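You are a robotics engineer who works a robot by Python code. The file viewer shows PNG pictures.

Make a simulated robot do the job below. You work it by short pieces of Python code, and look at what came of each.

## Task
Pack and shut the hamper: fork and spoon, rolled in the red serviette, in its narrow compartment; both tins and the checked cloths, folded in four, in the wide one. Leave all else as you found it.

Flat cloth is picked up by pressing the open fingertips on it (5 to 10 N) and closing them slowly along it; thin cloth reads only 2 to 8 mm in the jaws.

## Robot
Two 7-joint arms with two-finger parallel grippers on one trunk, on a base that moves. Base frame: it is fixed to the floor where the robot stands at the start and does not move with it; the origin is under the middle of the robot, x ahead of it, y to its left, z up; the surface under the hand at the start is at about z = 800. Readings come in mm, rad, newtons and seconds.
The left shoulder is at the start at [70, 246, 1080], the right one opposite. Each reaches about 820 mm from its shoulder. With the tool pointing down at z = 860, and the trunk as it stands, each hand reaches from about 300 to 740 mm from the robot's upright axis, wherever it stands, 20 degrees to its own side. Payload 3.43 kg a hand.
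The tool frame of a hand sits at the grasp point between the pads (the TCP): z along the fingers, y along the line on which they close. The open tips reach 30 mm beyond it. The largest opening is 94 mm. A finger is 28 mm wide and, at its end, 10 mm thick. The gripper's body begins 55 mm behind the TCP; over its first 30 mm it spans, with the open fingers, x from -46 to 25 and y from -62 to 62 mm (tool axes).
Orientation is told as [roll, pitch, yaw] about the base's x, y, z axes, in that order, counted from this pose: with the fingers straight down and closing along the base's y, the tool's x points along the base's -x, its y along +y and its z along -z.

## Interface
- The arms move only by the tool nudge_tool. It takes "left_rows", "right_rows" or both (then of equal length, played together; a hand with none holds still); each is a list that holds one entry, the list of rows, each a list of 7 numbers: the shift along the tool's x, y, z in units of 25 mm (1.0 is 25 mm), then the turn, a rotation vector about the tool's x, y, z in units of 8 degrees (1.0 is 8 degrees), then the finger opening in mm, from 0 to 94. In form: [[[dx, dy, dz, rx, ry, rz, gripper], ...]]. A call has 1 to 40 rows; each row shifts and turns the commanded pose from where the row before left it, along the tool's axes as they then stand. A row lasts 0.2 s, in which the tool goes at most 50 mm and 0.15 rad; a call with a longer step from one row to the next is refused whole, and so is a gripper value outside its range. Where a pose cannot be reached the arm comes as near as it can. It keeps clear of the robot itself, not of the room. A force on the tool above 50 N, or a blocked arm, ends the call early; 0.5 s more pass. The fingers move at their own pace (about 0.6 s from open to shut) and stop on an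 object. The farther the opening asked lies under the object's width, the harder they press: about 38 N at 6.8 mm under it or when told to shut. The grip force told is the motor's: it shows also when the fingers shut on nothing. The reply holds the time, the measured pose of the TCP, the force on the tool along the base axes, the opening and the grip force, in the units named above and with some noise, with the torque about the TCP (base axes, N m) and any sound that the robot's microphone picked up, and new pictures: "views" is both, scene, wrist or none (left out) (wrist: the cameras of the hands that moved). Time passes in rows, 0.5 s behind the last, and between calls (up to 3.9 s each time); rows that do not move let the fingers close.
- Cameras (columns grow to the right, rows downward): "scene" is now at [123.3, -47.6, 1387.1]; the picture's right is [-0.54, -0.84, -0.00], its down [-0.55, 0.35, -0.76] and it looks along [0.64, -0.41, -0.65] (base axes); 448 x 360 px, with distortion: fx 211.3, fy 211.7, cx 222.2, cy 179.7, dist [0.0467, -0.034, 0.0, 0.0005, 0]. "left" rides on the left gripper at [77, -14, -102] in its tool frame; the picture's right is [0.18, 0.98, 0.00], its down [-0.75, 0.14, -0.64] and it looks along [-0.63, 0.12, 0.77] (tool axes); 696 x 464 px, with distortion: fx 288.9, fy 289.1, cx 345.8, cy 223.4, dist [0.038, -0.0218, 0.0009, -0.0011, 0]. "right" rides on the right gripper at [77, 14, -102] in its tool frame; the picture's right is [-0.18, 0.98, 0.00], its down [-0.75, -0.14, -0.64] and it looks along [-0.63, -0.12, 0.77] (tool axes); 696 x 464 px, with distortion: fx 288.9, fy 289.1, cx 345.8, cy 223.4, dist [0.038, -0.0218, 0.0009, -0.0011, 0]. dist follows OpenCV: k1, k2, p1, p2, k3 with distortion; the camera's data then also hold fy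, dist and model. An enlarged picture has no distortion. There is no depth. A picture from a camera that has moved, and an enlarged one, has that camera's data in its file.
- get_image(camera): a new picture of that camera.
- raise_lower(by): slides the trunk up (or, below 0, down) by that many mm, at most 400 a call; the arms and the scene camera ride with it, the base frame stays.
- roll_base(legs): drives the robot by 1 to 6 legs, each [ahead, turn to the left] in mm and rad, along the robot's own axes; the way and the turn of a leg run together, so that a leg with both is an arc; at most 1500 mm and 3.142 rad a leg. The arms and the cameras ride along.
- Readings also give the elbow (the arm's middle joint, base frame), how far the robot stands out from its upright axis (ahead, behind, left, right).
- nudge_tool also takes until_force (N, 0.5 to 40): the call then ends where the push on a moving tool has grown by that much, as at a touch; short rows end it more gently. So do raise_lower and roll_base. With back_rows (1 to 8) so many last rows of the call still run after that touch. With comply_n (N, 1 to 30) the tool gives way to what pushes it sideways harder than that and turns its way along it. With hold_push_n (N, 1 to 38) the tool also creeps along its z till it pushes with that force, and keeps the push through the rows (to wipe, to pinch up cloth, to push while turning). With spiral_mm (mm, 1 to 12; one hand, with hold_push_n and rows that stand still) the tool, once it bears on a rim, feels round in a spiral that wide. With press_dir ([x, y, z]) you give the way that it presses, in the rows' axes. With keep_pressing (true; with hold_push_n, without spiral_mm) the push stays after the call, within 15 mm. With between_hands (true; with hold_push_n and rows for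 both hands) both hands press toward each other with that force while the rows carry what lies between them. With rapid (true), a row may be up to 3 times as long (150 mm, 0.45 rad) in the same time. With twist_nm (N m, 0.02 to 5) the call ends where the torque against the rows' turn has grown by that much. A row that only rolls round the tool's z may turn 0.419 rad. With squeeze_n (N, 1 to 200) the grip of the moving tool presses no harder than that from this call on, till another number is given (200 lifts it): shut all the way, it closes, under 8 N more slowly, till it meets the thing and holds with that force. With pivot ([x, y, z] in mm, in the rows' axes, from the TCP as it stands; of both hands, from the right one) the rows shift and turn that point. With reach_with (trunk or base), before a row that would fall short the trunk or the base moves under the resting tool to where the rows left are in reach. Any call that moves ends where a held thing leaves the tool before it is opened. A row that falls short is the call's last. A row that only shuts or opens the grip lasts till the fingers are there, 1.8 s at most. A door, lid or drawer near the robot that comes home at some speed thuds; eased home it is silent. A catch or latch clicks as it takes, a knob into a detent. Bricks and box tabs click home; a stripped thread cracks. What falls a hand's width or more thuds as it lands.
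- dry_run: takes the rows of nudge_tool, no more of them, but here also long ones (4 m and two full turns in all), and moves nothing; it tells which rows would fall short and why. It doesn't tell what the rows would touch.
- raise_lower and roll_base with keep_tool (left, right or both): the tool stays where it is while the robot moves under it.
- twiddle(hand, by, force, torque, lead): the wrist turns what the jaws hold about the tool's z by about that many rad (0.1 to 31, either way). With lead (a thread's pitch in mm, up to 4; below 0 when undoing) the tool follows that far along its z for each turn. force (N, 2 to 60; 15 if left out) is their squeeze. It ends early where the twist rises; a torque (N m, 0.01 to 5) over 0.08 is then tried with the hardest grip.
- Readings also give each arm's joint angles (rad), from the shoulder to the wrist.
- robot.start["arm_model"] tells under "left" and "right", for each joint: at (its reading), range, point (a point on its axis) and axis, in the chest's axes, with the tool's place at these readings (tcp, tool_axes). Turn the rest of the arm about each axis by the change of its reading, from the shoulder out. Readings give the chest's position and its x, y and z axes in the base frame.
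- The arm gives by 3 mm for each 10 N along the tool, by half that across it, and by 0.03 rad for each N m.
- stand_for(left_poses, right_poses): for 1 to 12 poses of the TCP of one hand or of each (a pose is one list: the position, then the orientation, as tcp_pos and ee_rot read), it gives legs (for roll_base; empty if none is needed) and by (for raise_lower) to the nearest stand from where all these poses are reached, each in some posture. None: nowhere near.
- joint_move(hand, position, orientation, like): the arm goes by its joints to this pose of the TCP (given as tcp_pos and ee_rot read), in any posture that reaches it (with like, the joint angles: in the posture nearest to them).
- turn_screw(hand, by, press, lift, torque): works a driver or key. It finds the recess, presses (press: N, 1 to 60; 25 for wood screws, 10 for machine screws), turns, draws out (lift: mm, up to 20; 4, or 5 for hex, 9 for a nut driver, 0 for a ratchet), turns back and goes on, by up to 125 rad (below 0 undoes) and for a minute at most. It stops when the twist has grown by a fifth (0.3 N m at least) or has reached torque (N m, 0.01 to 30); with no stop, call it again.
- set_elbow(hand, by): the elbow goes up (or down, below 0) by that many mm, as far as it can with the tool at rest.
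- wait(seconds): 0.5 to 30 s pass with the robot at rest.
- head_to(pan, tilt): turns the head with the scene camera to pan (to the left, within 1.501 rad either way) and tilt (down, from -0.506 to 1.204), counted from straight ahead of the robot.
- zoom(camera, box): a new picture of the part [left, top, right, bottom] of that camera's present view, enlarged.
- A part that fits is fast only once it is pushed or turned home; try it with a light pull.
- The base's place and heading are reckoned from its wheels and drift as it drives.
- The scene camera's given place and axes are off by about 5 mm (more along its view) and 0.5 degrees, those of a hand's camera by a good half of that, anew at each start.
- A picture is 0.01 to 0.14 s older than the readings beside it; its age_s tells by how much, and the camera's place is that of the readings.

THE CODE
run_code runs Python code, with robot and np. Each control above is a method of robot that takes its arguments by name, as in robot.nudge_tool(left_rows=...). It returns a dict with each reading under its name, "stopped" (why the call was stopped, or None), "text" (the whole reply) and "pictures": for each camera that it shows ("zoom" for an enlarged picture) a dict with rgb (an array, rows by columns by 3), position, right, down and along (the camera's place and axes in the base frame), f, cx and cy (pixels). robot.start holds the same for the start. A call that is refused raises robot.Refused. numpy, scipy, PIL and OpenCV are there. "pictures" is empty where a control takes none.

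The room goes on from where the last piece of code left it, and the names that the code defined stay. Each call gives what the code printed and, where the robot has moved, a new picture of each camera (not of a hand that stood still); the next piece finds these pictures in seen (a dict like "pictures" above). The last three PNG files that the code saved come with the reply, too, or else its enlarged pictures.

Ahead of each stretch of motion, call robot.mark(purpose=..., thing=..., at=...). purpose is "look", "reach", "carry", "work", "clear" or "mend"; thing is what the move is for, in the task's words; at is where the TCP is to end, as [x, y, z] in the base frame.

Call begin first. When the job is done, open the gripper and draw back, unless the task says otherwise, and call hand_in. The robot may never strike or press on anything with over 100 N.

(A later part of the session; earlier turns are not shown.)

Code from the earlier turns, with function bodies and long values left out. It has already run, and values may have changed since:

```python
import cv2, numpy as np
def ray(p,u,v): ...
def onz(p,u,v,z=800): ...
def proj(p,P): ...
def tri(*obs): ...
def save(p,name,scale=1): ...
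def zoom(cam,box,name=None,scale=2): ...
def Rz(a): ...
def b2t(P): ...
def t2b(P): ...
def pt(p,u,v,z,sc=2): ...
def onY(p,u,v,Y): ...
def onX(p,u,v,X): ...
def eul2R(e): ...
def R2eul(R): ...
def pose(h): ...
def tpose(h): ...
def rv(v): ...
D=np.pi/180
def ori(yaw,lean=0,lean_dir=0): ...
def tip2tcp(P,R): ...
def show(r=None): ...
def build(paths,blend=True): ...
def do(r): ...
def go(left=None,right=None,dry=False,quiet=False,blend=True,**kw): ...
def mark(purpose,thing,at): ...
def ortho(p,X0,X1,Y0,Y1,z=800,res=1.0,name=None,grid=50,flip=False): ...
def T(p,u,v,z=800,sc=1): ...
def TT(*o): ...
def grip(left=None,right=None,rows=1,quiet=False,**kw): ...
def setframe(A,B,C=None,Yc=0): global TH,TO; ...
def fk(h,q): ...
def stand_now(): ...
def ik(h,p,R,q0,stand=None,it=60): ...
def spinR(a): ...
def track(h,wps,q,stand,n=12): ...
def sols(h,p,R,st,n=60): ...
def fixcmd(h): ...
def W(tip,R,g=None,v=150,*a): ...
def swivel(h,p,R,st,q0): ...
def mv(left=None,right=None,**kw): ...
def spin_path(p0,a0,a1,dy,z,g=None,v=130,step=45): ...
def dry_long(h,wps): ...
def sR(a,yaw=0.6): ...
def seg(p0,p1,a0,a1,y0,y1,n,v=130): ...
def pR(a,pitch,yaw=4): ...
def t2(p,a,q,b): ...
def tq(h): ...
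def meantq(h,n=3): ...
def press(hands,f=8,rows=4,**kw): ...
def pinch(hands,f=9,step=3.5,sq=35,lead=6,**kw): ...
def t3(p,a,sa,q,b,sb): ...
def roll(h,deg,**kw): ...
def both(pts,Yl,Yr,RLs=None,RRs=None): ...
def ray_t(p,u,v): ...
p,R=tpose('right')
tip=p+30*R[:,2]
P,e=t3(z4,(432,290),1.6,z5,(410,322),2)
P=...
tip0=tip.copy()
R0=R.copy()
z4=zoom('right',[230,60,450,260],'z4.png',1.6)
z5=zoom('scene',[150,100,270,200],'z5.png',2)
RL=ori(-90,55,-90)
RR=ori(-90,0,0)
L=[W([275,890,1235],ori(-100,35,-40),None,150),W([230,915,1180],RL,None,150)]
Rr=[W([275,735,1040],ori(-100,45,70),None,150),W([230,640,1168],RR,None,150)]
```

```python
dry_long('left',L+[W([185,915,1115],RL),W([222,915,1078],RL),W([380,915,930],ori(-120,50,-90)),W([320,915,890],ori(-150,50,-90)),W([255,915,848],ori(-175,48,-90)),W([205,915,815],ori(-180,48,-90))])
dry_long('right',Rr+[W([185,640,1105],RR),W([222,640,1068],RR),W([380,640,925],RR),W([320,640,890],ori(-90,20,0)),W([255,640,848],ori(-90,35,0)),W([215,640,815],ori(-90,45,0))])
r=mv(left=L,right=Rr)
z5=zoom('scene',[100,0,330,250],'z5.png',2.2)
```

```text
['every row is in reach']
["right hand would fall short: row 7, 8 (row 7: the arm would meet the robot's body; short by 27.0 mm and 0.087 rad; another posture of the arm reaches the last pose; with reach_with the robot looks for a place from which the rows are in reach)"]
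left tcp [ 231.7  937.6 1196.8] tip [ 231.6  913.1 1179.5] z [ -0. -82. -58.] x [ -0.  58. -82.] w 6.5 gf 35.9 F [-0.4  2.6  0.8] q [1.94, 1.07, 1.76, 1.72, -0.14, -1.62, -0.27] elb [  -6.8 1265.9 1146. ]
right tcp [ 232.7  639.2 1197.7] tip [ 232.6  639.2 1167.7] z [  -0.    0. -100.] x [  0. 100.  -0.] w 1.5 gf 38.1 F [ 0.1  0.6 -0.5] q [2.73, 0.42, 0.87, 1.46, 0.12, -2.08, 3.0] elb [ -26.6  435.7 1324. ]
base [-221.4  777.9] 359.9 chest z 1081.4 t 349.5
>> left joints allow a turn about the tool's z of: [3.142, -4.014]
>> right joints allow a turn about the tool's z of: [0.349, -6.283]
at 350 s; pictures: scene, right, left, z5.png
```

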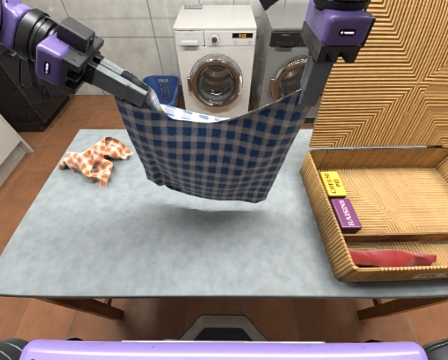

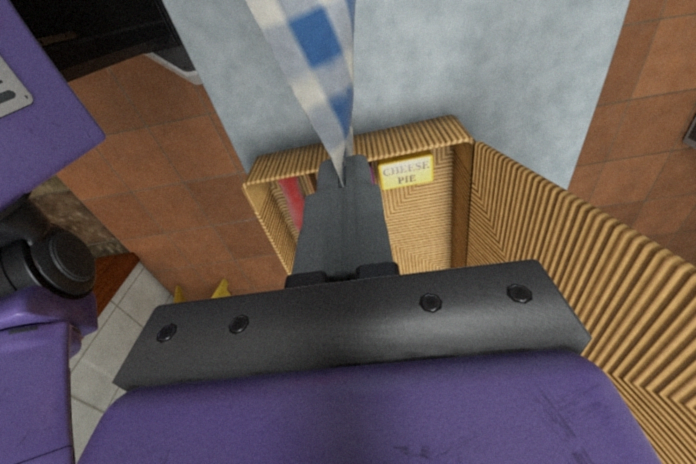

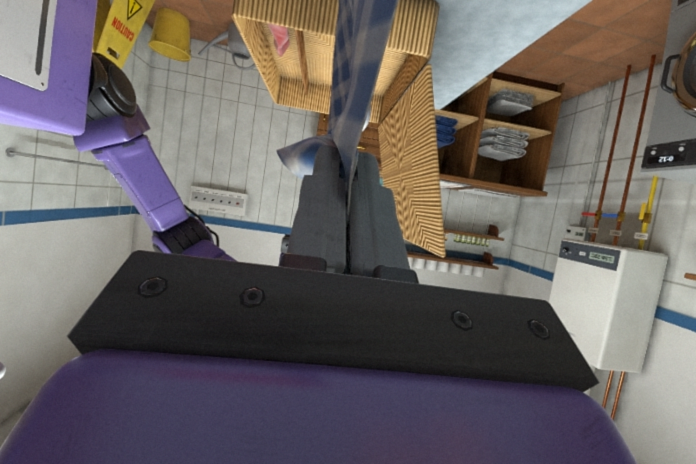

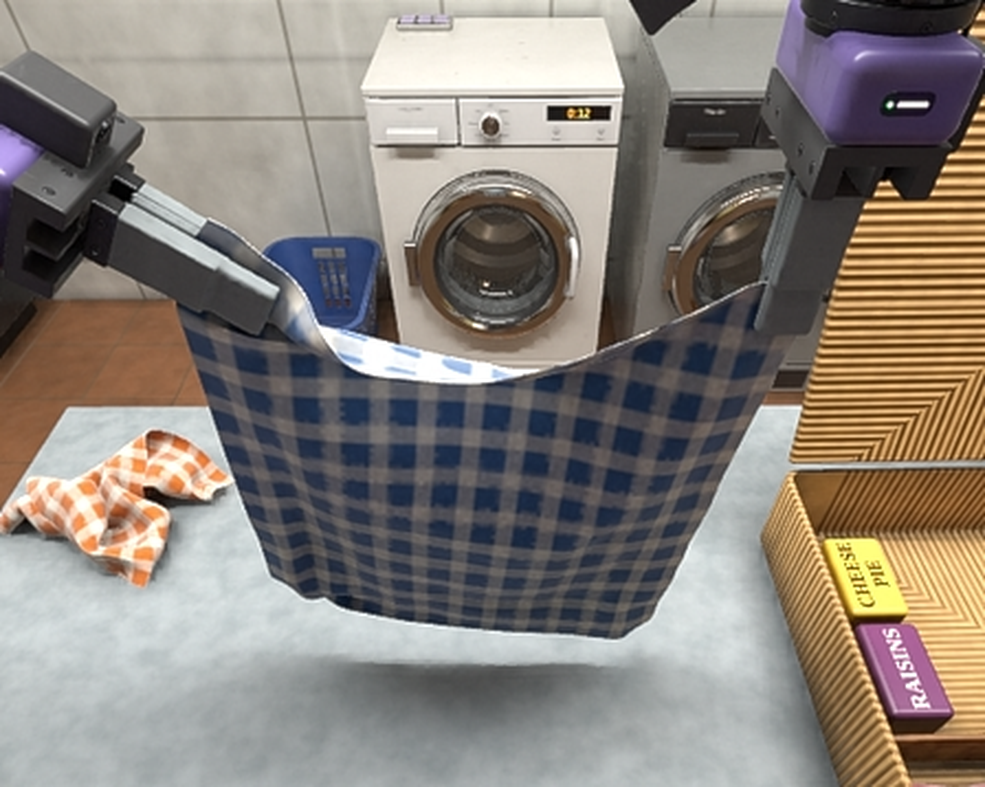

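```python
for n,uv in [('L top corner?',(207,220)),('hem at tip',(290,280)),('sag',(450,384)),('R hem',(762,282)),('A side',(178,305)),('BL',(270,577)),('BR',(622,638)),('BR2',(655,612)),('Rside',(785,338))]:
    print(n,onX(z5,uv[0]/2.2,uv[1]/2.2,232))
pre=[W([215,630,1105],RR),W([250,630,1068],RR),W([405,630,925],RR)]
for X in (235,250):
  for yaw,lean,dr in [(-90,45,0),(-90,35,0),(-80,45,10),(-70,45,20),(-100,45,-10)]:
    print(X,yaw,lean,dr); dry_long('right',pre+[W([345,630,890],ori((yaw-90)/2,lean*.45,dr)),W([X+40,630,848],ori(yaw,lean*.8,dr)),W([X,630,815],ori(yaw,lean,dr))])
```

```text
L top corner? [ 232.   928.7 1222.4]
hem at tip [ 232.   896.8 1192.3]
sag [ 232.   819.4 1128.2]
R hem [ 232.   654.1 1191.8]
A side [ 232.   960.  1178.2]
BL [232.  979.2 940.1]
BR [232.  683.8 850.2]
BR2 [232.  660.6 892.2]
Rside [ 232.   632.2 1159.3]
235 -90 45 0
["right hand would fall short: row 5 (row 5: the arm would meet the robot's body; short by 27.0 mm and 0.087 rad; another posture of the arm reaches the last pose; with reach_with the robot looks for a place from which the rows are in reach)"]
235 -90 35 0
["right hand would fall short: row 6 (row 6: the arm would meet the robot's body; short by 51.0 mm and 0.122 rad; another posture of the arm reaches the last pose; with reach_with the robot looks for a place from which the rows are in reach)"]
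235 -80 45 10
["right hand would fall short: row 5 (row 5: the arm would meet the robot's body; short by 10.0 mm and 0.035 rad; another posture of the arm reaches the last pose; with reach_with the robot looks for a place from which the rows are in reach)"]
235 -70 45 20
['every row is in reach']
235 -100 45 -10
["right hand would fall short: row 5, 6 (row 5: the arm would meet the robot's body; short by 31.0 mm and 0.105 rad; another posture of the arm reaches the last pose; with reach_with the robot looks for a place from which the rows are in reach)"]
250 -90 45 0
["right hand would fall short: row 5 (row 5: the arm would meet the robot's body; short by 22.0 mm and 0.07 rad; another posture of the arm reaches the last pose; with reach_with the robot looks for a place from which the rows are in reach)"]
250 -90 35 0
["right hand would fall short: row 6 (row 6: the arm would meet the robot's body; short by 49.0 mm and 0.122 rad; another posture of the arm reaches the last pose; with reach_with the robot looks for a place from which the rows are in reach)"]
250 -80 45 10
["right hand would fall short: row 5 (row 5: the arm would meet the robot's body; short by 5.0 mm and 0.017 rad; another posture of the arm reaches the last pose; with reach_with the robot looks for a place from which the rows are in reach)"]
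250 -70 45 20
['every row is in reach']
250 -100 45 -10
["right hand would fall short: row 5, 6 (row 5: the arm would meet the robot's body; short by 25.0 mm and 0.087 rad; another posture of the arm reaches the last pose; with reach_with the robot looks for a place from which the rows are in reach)"]
at 352 s; pictures: scene
```

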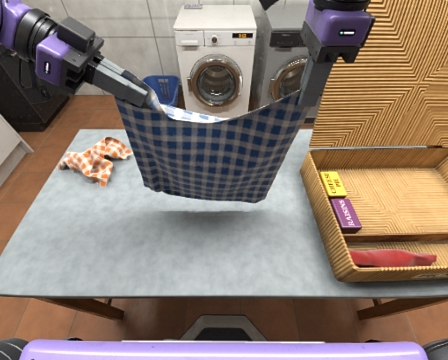

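```python
LF={'O':np.array([200.,790.]),'a':15.}
def lf(s,t,z):
    a=LF['a']*D; return [LF['O'][0]+s*np.cos(a)-t*np.sin(a),LF['O'][1]+s*np.sin(a)+t*np.cos(a),z]
def ilf(P):
    a=LF['a']*D; d=np.array(P[:2])-LF['O']; return np.array([d[0]*np.cos(a)+d[1]*np.sin(a),-d[0]*np.sin(a)+d[1]*np.cos(a),P[2]])
def lo(yaw,lean=0,dr=0): return ori(yaw+LF['a'],lean,dr+LF['a'])
tl,tr=128,-163
RL=lo(-90,70,-90); RR=lo(-90,0,0)
L=[W(lf(0,tl,1150),RL,None,120)]; Rr=[W(lf(0,tr,1140),RR,None,120)]
dry_long('left',L+[W(lf(0,tl,1115),RL),W(lf(37,tl,1078),RL),W(lf(195,tl,930),lo(-120,55,-90)),W(lf(135,tl,890),lo(-150,50,-90)),W(lf(70,tl,848),lo(-175,48,-90)),W(lf(15,tl,815),lo(-180,48,-90))])
dry_long('right',Rr+[W(lf(0,tr,1105),RR),W(lf(37,tr,1068),RR),W(lf(195,tr,925),RR),W(lf(135,tr,890),lo(-87,20,3)),W(lf(70,tr,848),lo(-85,35,5)),W(lf(25,tr,815),lo(-85,45,5))])
mark('work','blue checked cloth (lay it down)',lf(0,tr,1170))
r=mv(left=L,right=Rr)
z5=zoom('scene',[100,20,330,260],'z5.png',2.2)
```

```text
['every row is in reach']
['every row is in reach']
left tcp [ 161.1  938.6 1159.5] tip [ 168.4  911.4 1149.1] z [ 24. -91. -35.] x [-10.  34. -94.] w 6.5 gf 36.1 F [-0.8  2.1  1.3] q [1.86, 1.53, 1.77, 2.27, -0.32, -1.02, -0.36] elb [-120.4 1313.7 1099. ]
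right tcp [ 244.3  631.8 1169.1] tip [ 244.2  631.8 1139.1] z [  -0.    0. -100.] x [-26.  97.   0.] w 1.5 gf 38.2 F [-0.5  0.3 -0.7] q [2.63, 0.49, 0.94, 1.51, -0.01, -2.05, 2.76] elb [  -8.2  417.9 1306. ]
base [-221.4  777.9] 359.9 chest z 1081.6 t 353.5
>> left joints allow a turn about the tool's z of: [2.618, -3.316]
>> right joints allow a turn about the tool's z of: [0.698, -6.283]
at 354 s; pictures: scene, right, left, z5.png
```

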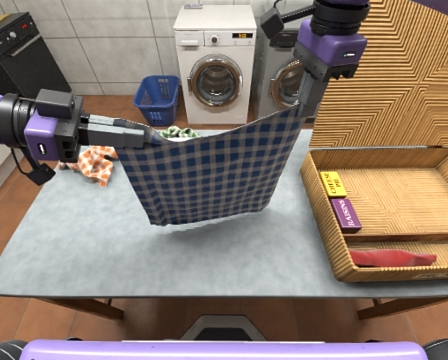

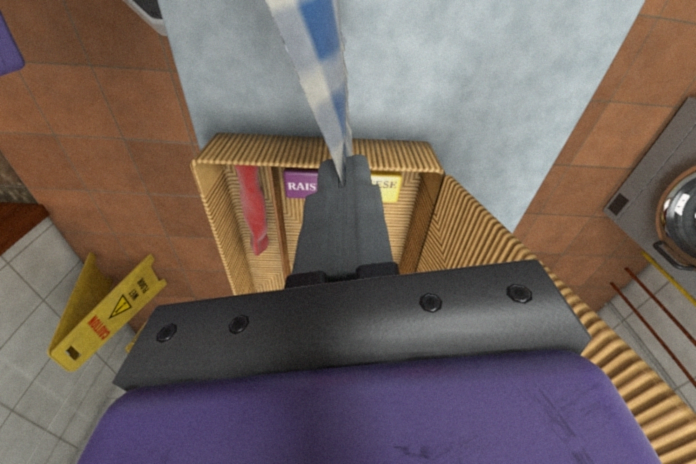

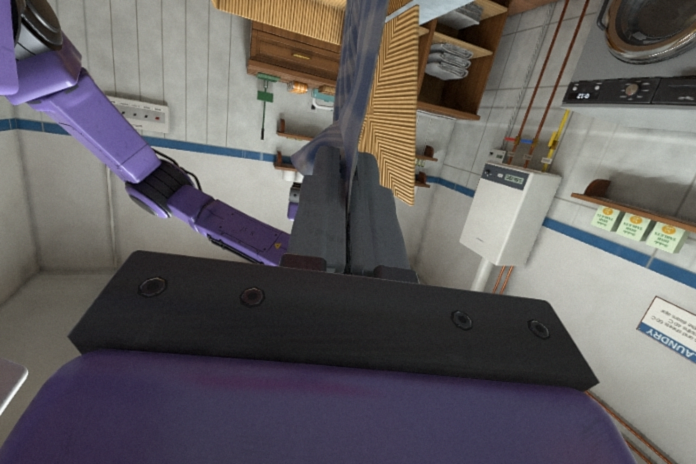

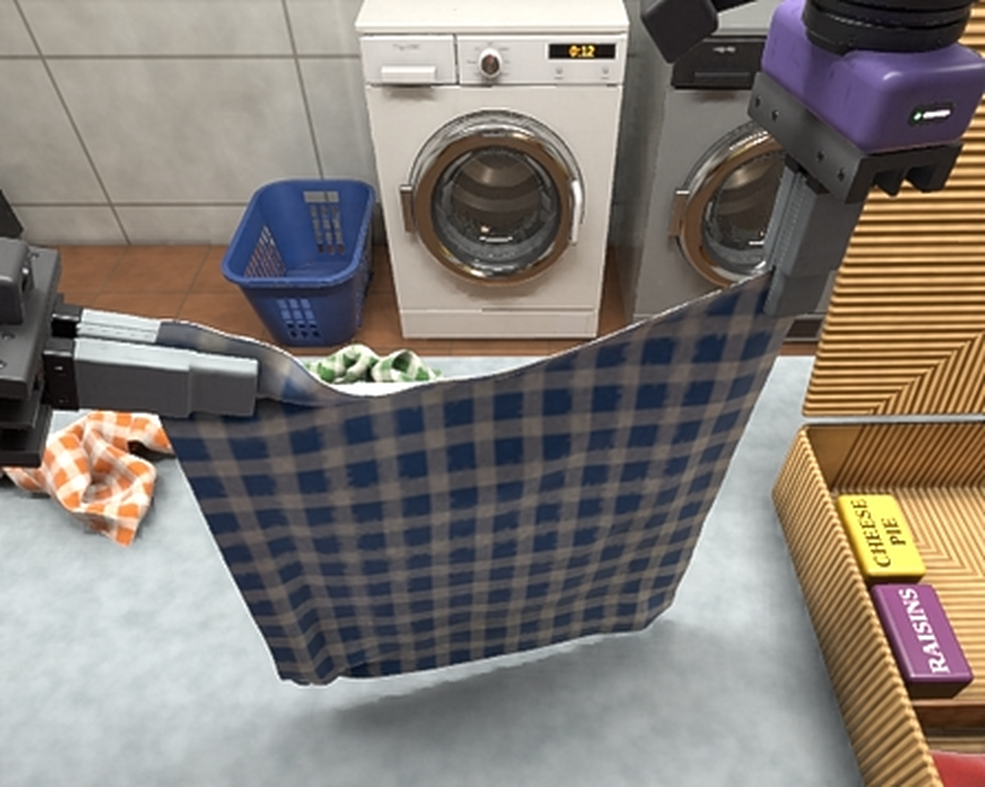

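```python
CO={'left':np.array([-20.,0,-45]),'right':np.array([-9.,0,-24])}  # corner from the fingertip, tool axes
def WC(h,c,R,g=None,v=150): return W(np.array(c)-R@CO[h],R,g,v)
cl,cr=164,-172
pts=[(0,1129,100),(37,1092,110),(195,949,140)]
RLs=[RL,RL,lo(-105,62,-90)]
L=[WC('left',lf(s,cl,z),R,None,v) for (s,z,v),R in zip(pts,RLs)]
Rr=[WC('right',lf(s,cr,z),RR,None,v) for (s,z,v) in pts]
mark('work','blue checked cloth (lay it down)',Rr[-1][0])
r=mv(left=L,right=Rr)
z5=zoom('scene',[110,90,330,260],'z5.png',2.2)
```

```text
left tcp [351.9 996.8 924.3] tip [358.7 971.3 910. ] z [ 22. -85. -48.] x [ 12.  51. -85.] w 6.5 gf 35.3 F [-0.6  1.7  1.3] q [1.45, 1.1, 1.54, 1.54, -0.3, -1.05, -1.3] elb [  -2.7 1271.2 1062. ]
right tcp [431.3 681.6 953.3] tip [431.1 681.6 923.3] z [  -0.    0. -100.] x [-26.  97.   0.] w 1.5 gf 37.7 F [-0.6  1.5 -0.2] q [1.9, 0.05, 0.92, 0.69, -0.32, -1.77, 2.35] elb [ 126.2  542.8 1159. ]
base [-221.4  777.9] 359.9 chest z 1081.3 t 357.3
>> left joints allow a turn about the tool's z of: [1.92, -5.061]
>> right joints allow a turn about the tool's z of: [0.698, -5.585]
at 358 s; pictures: scene, right, left, z5.png
```

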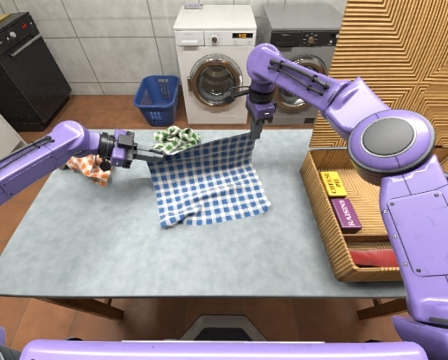

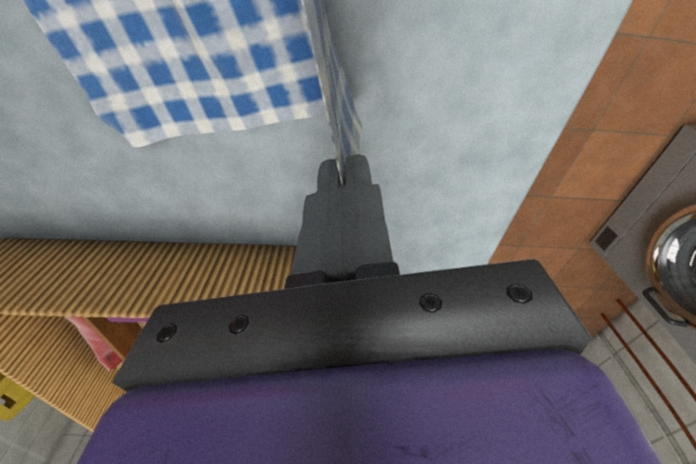

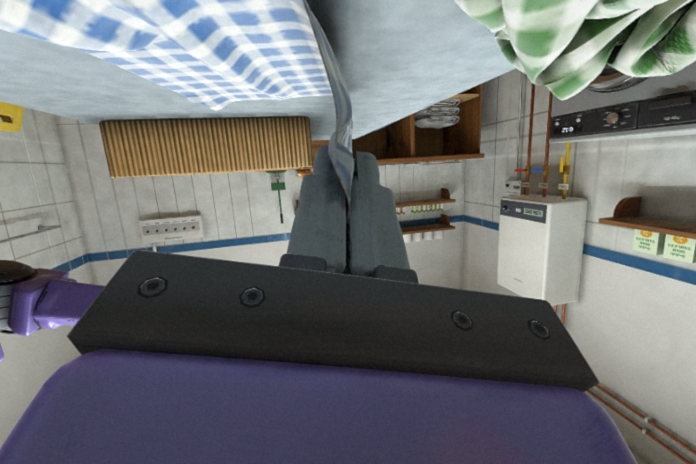

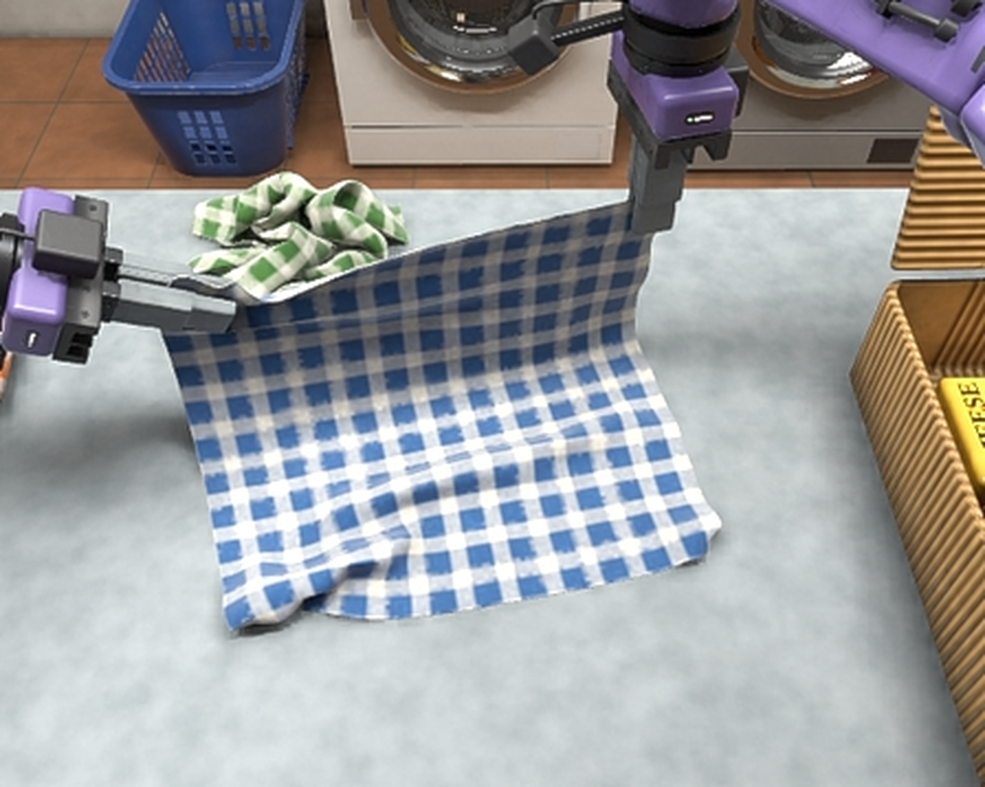

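```python
z6=zoom('scene',[150,160,290,245],'z6.png',2.4)
ortho(z6,130,450,590,1010,802,2.4,'o.png')
for n,uv in [('BL',(233,632)),('BL2',(222,600)),('hem1',(330,615)),('hem2',(440,615)),('BR',(705,560)),('BR2',(722,522)),('Ls',(195,445)),('Rs',(640,345))]:
    print(n,ilf(T(z5,uv[0]/2.2,uv[1]/2.2,z=803)))
z7=zoom('left',[0,0,350,130],'z7.png',1.6)
```

```text
BL [ 17.1 165.6 803. ]
BL2 [ 42.  170.7 803. ]
hem1 [ 13.1 103.4 803. ]
hem2 [ -5.1  34.  803. ]
BR [ -10.9 -148.7  803. ]
BR2 [  14.2 -171.7  803. ]
Ls [175.9 180.1 803. ]
Rs [ 186.8 -173.3  803. ]
at 358 s; pictures: z6.png, o.png, z7.png
```

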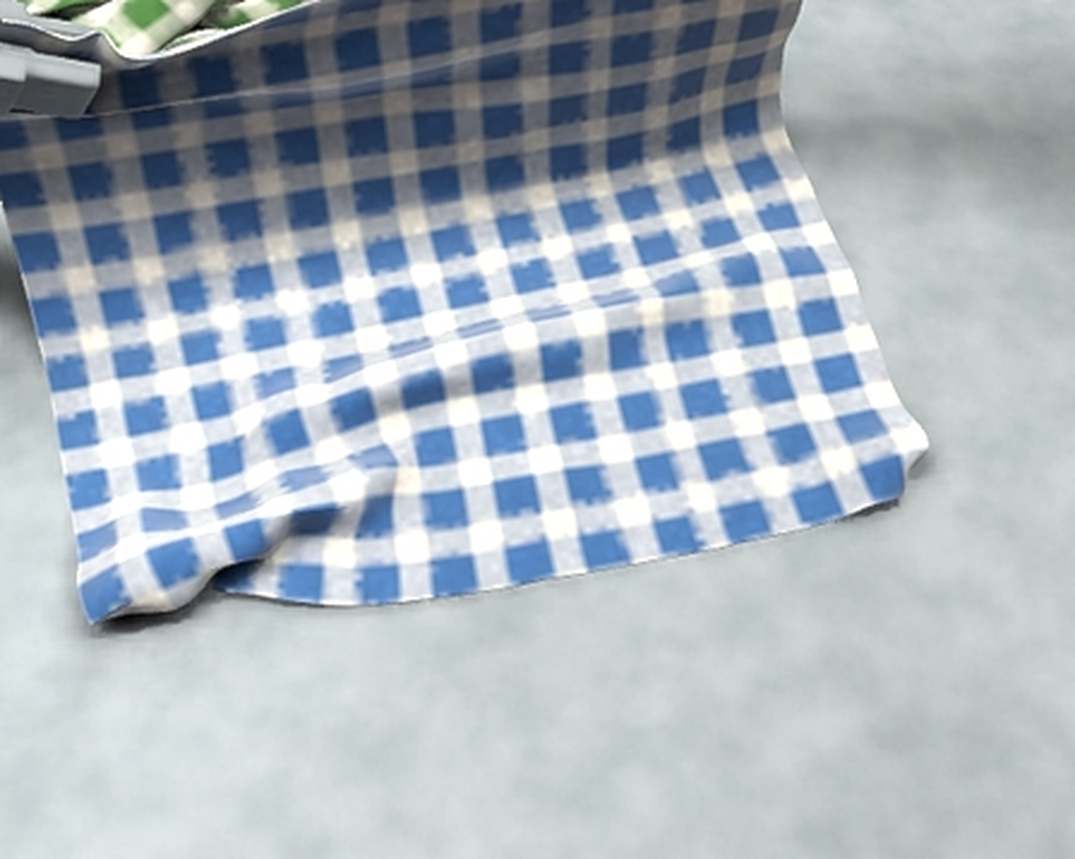

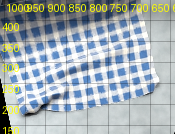

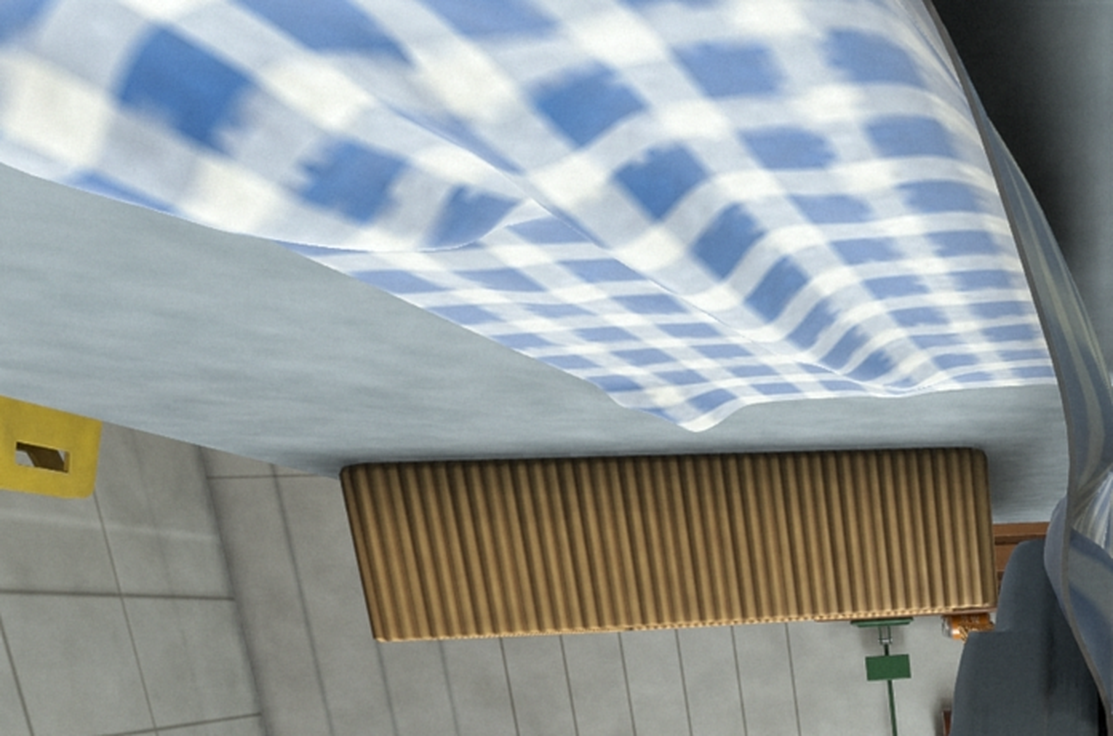

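```python
RL=lo(-180,48,-90); RR=lo(-85,45,5)
L=[WC('left',lf(135,165,915),lo(-135,55,-90),None,120),WC('left',lf(70,163,878),lo(-168,50,-90),None,100),W(lf(28,122,823),RL,None,70)]
Rr=[WC('right',lf(135,cr,912),lo(-88,20,2),None,120),WC('right',lf(65,cr,868),lo(-86,38,4),None,100),W(lf(16,-162,818),RR,None,70)]
mark('work','blue checked cloth (first fold)',Rr[-1][0])
r=mv(left=L,right=Rr)
z5=zoom('scene',[120,130,320,260],'z5.png',2.4)
```

```text
left tcp [189.6 937.3 842.2] tip [195.3 915.8 822. ] z [ 19. -71. -67.] x [96. 26. -0.] w 6.5 gf 36.8 F [-0.   2.6  1.2] q [1.27, 1.37, 1.52, 2.22, -1.09, -0.73, -2.14] elb [ -75.9 1303.9 1056. ]
right tcp [237.7 629.6 838.9] tip [257.5 636.7 817.5] z [ 66.  24. -71.] x [-34.  94.  -0.] w 1.5 gf 38.2 F [-1.8  2.2  1.2] q [1.05, 1.15, 1.71, 2.37, -2.3, -1.23, 3.01] elb [ -25.1  281.4 1014. ]
base [-221.4  777.9] 359.9 chest z 1082.7 t 361.8
>> left joints allow a turn about the tool's z of: [0.873, -5.236]
>> right joints allow a turn about the tool's z of: [0.0, -6.283]
at 362 s; pictures: scene, right, left, z5.png
```

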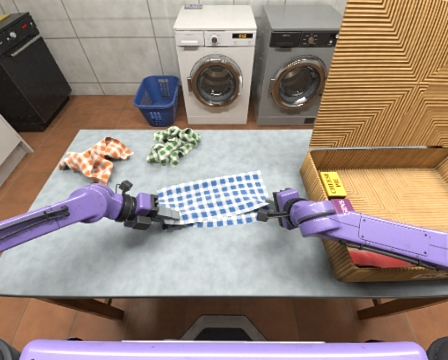

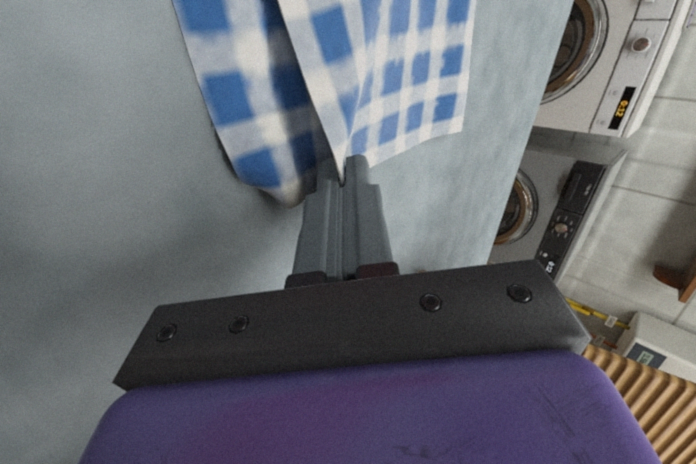

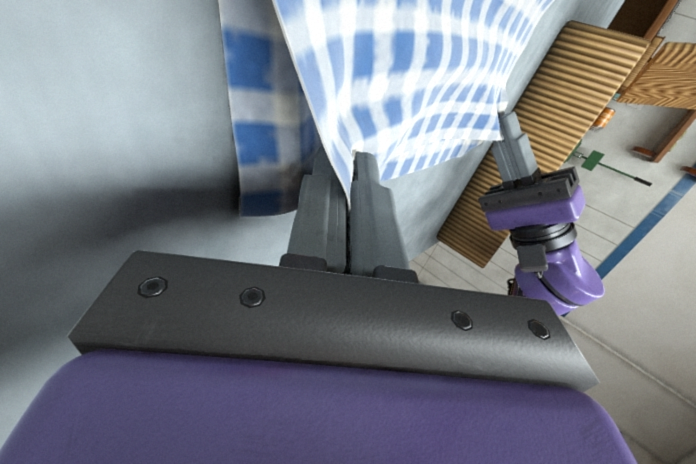

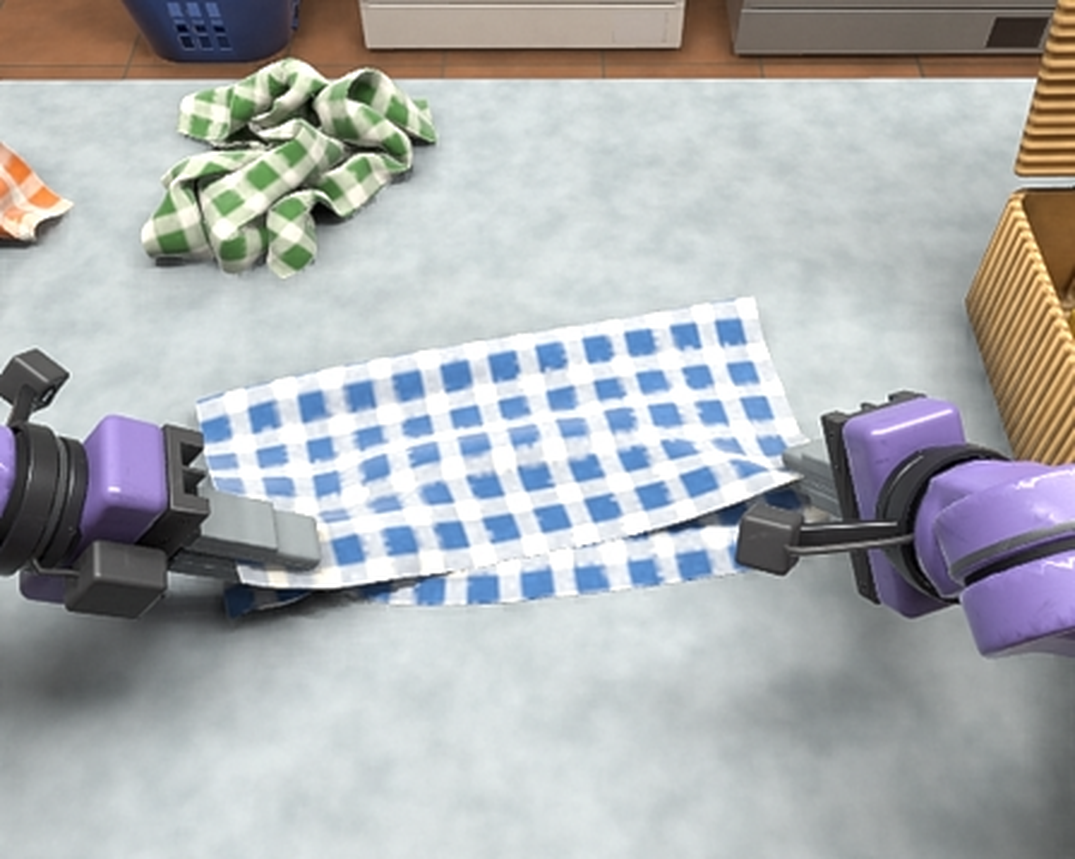

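```python
for n,uv,z in [('up L',(240,583),835),('up',(330,588),820),('up',(440,575),812),('up',(560,548),810),('up',(690,520),815),('up R',(795,480),832),('lo',(440,605),802),('lo',(600,595),802),('lo',(735,573),802),('lo L',(230,615),812),('fold L',(197,405),808),('fold M',(480,340),808),('fold R',(752,297),808)]:
    print(n,ilf(T(z5,uv[0]/2.4,uv[1]/2.4,z=z)))
pl=seen['left']; pr=seen['right']
print('L lower corner',ilf(T(pl,240,216,z=803)),ilf(T(pl,240,216,z=812)),ilf(t3(pl,(240,216),1,z5,(230,615),2.4)[0]))
print('R lower',ilf(T(pr,237,180,z=803)),ilf(T(pr,285,208,z=810)), ilf(T(pr,200,90,z=803)))
```

```text
up L [ 13.1 152.1 835. ]
up [  6.5 108.7 820. ]
up [  3.3  50.7 812. ]
up [  3.6 -16.6 810. ]
up [ -0.5 -90.3 815. ]
up R [  -0.2 -150.   832. ]
lo [ -9.   53.9 802. ]
lo [-25.4 -31.4 802. ]
lo [ -31.6 -107.1  802. ]
lo L [  8.6 162.6 812. ]
fold L [154.4 170.6 808. ]
fold M [160.1  -6.3 808. ]
fold R [ 150.1 -185.9  808. ]
L lower corner [ 11.4 173.1 803. ] [ 20.1 178.5 812. ] [ 11.8 168.2 801.8]
R lower [ -32.9 -147.1  803. ] [ -18.4 -167.   810. ] [ -33.3 -110.6  803. ]
at 362 s; pictures: none, as the robot has not moved
```

```python
RR=lo(-82,45,8)
L=[W(lf(20,121,822),RL,None,40)]; Rr=[W(lf(-10,-159,817),RR,None,50)]
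r=mv(left=L,right=Rr)
z5=zoom('scene',[120,130,320,260],'z5.png',2.4)
```

```text
left tcp [182.4 934.4 841.6] tip [188.1 913.  821.4] z [ 19. -71. -67.] x [96. 26. -0.] w 6.5 gf 35.9 F [0.  2.5 1.3] q [1.27, 1.38, 1.51, 2.24, -1.12, -0.71, -2.12] elb [ -78.6 1304.9 1056. ]
right tcp [212.1 625.  838.1] tip [231.5 633.  816.7] z [ 65.  27. -71.] x [-38.  92.   0.] w 1.5 gf 38.2 F [-1.1  2.6  0.6] q [1.04, 1.23, 1.69, 2.45, -2.33, -1.17, 2.97] elb [ -45.   269.7 1023. ]
base [-221.4  777.9] 359.9 chest z 1082.7 t 363.2
>> left joints allow a turn about the tool's z of: [0.873, -5.236]
>> right joints allow a turn about the tool's z of: [0.0, -6.283]
at 363 s; pictures: scene, right, left, z5.png
```

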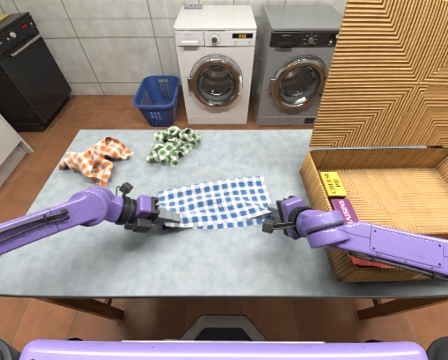

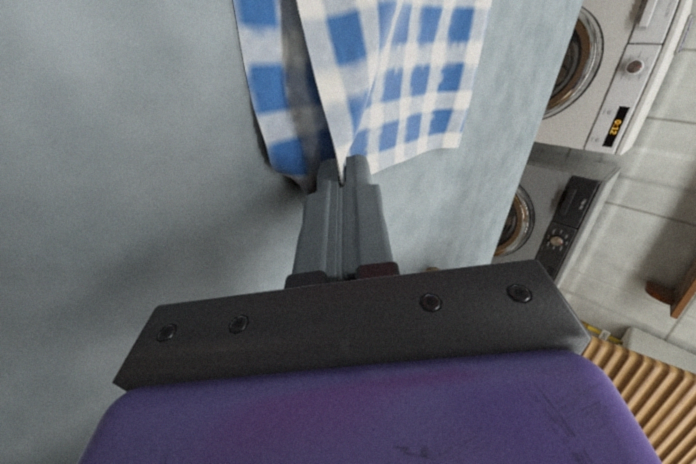

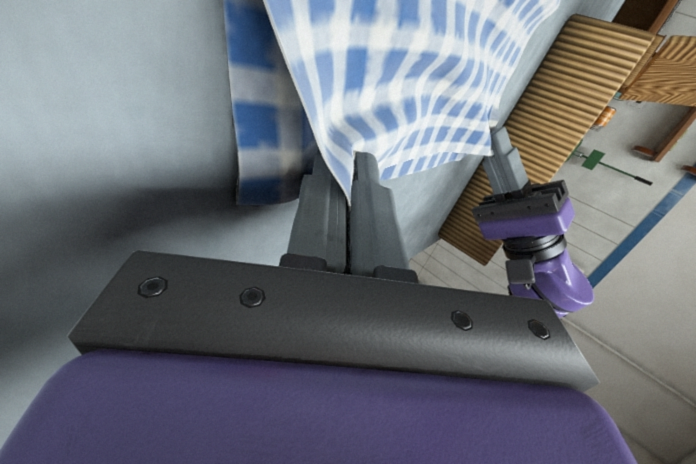

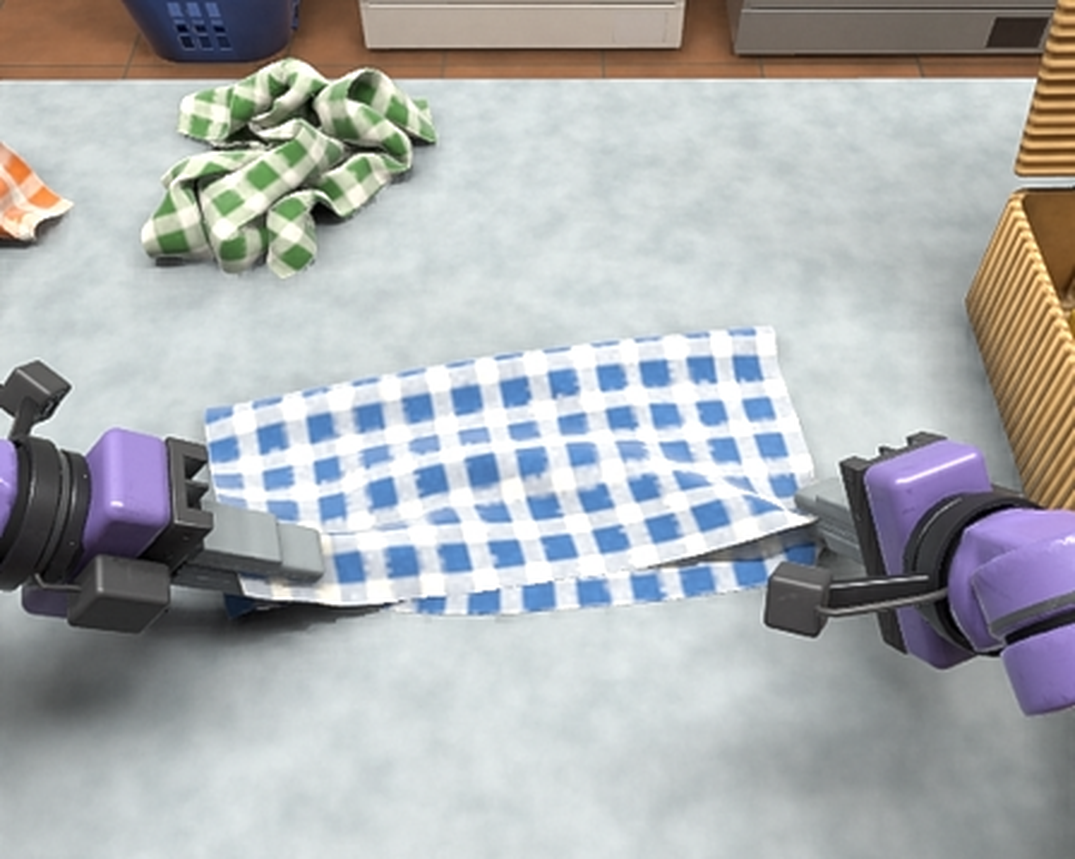

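```python
L=[W(lf(20,121,824),RL,16,40,0.6),W(lf(20,150,836),RL,16,70),W(lf(20,195,865),RL,16,110)]
Rr=[W(lf(-10,-159,820),RR,14,40,0.6),W(lf(-18,-176,828),RR,14,60),W(lf(-12,-192,865),lo(-82,30,8),14,100)]
mark('clear','blue checked cloth',Rr[-1][0])
r=mv(left=L,right=Rr)
z5=zoom('scene',[120,130,320,260],'z5.png',2.4)
```

```text
left tcp [ 162.3 1005.1  884.7] tip [168.1 983.7 864.5] z [ 19. -72. -67.] x [96. 26. -0.] w 15.2 gf 0.0 F [-0.3  1.8  0.7] q [1.35, 1.65, 1.55, 2.29, -0.79, -0.92, -2.33] elb [-152.6 1316.1 1081. ]
right tcp [224.5 594.5 890.5] tip [238.2 600.2 864.4] z [ 46.  19. -87.] x [-39.  92.   0.] w 13.7 gf 0.1 F [-1.1  1.6 -0.6] q [1.29, 1.24, 1.77, 2.37, -1.64, -1.43, 2.77] elb [ -33.8  269.4 1054. ]
base [-221.4  777.9] 359.9 chest z 1082.7 t 366.1
>> left joints allow a turn about the tool's z of: [0.698, -5.236]
>> right joints allow a turn about the tool's z of: [0.175, -5.76]
at 366 s; pictures: scene, right, left, z5.png
```

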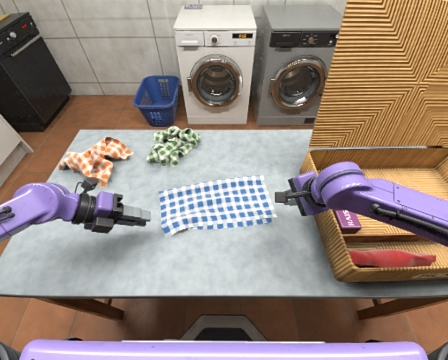

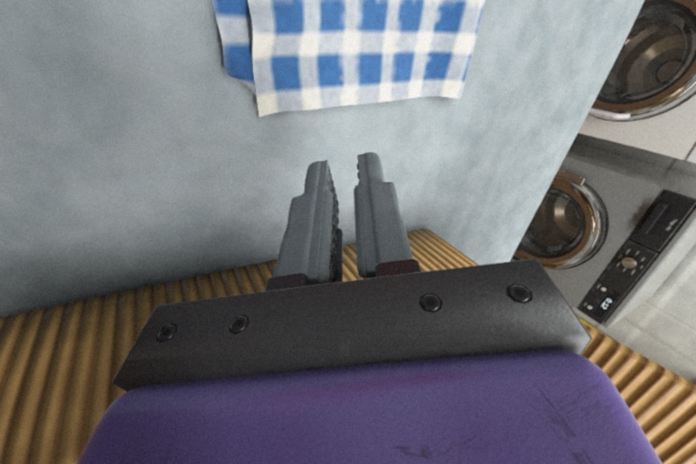

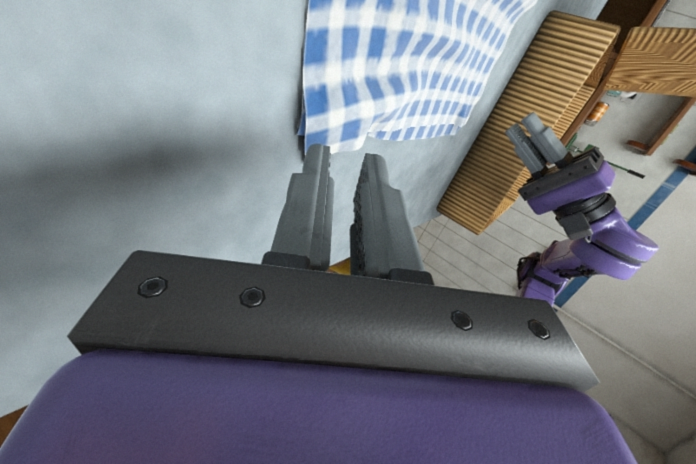

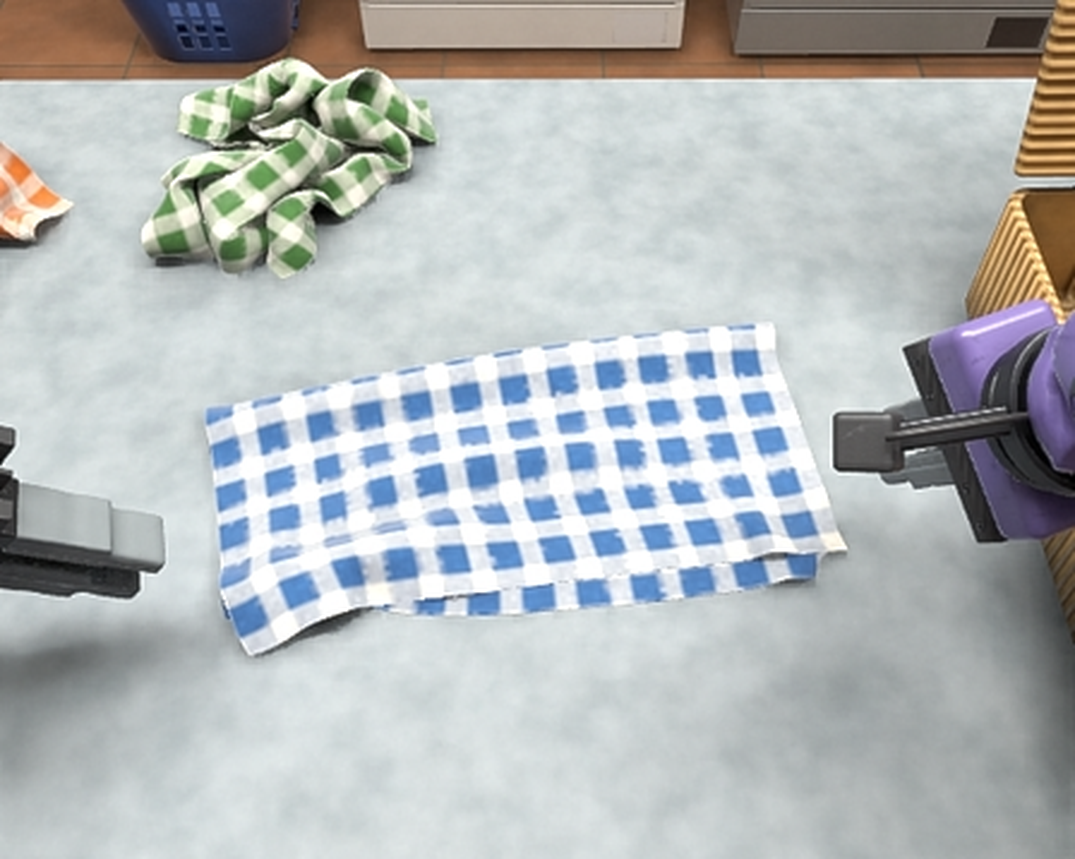

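```python
pp={}
for n,uv,z in [('NL',(250,655),803),('NR',(847,548),803),('FL',(206,408),806),('FR',(773,323),806),('upM',(535,587),806),('loM',(535,613),802),('FM',(490,354),807),('loR',(815,578),802),('ML',(220,570),808),('MR',(812,450),806)]:
    pp[n]=np.array(T(z5,uv[0]/2.4,uv[1]/2.4,z=z)); print(n,pp[n],ilf(pp[n]))
Nm=(pp['NL']+pp['NR'])/2; Fm=(pp['FL']+pp['FR'])/2
print(Nm,Fm,np.degrees(np.arctan2(*(Fm-Nm)[[1,0]])),np.linalg.norm(Fm-Nm))
```

```text
NL [148.  937.5 803. ] [-12.1 155.9 803. ]
NR [212.3 614.6 803. ] [ -33.5 -172.7  803. ]
FL [304.2 989.7 806. ] [152.3 165.9 806. ]
FR [372.8 637.7 806. ] [ 127.4 -191.9  806. ]
upM [186.2 788.5 806. ] [-13.8   2.1 806. ]
loM [172.9 788.3 802. ] [-26.6   5.4 802. ]
FM [345.8 818.7 807. ] [148.3 -10.  807. ]
loR [194.3 634.7 802. ] [ -45.7 -148.5  802. ]
ML [194.5 960.6 808. ] [ 38.9 166.2 808. ]
MR [275.5 625.9 806. ] [  30.5 -178.   806. ]
[180.1 776.  803. ] [338.5 813.7 806. ] 13.371349827563577 162.77263991137838
at 366 s; pictures: none, as the robot has not moved
```

```python
a=np.array(T(z5,545/2.4,552/2.4,z=806)); b=np.array(T(z5,500/2.4,392/2.4,z=806)); print(a,b,np.degrees(np.arctan2(*(b-a)[[1,0]])))
ang=13.5; u=np.array([np.cos(ang*D),np.sin(ang*D),0])
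Pn=np.array([202.5,783.5,0]); Pf=Pn+134*u
RR=ori(ang); RL=ori(ang-180)
Z=lambda P,z: np.array([P[0],P[1],z])
L=[W([270,900,880],ori(ang-180,22,-75),30,170),W(Z(Pf,835),RL,46,130)]
Rr=[W([205,700,885],ori(-25,12,20),30,170),W(Z(Pn,835),RR,46,130)]
mark('reach','blue checked cloth (middle line)',Z(Pn,832))
r=mv(left=L,right=Rr)
save(seen['left'],'l.png',1.5); save(seen['right'],'r.png',1.5)
```

```text
[207.4 783.2 806. ] [317.  811.6 806. ] 14.517877983378083
left tcp [332.8 815.4 862.7] tip [332.6 815.6 832.7] z [  -1.    0. -100.] x [97. 23. -0.] w 46.0 gf 0.1 F [-0.9  0.8  1.4] q [1.61, 0.28, 1.43, 1.29, -0.95, -1.76, -1.36] elb [ 129.2 1078.2 1089. ]
right tcp [203.1 782.9 863.7] tip [203.1 782.8 833.7] z [  -0.   -0. -100.] x [-97. -23.   0.] w 46.4 gf 0.0 F [-0.2  1.   0. ] q [1.38, 0.37, 1.68, 1.79, -1.06, -2.03, 1.86] elb [ 122.3  457.9 1033. ]
base [-221.4  777.9] 359.9 chest z 1082.6 t 369.4
>> left joints allow a turn about the tool's z of: [1.745, -5.061]
>> right joints allow a turn about the tool's z of: [2.269, -5.236]
at 369 s; pictures: scene, right, left, l.png, r.png
```

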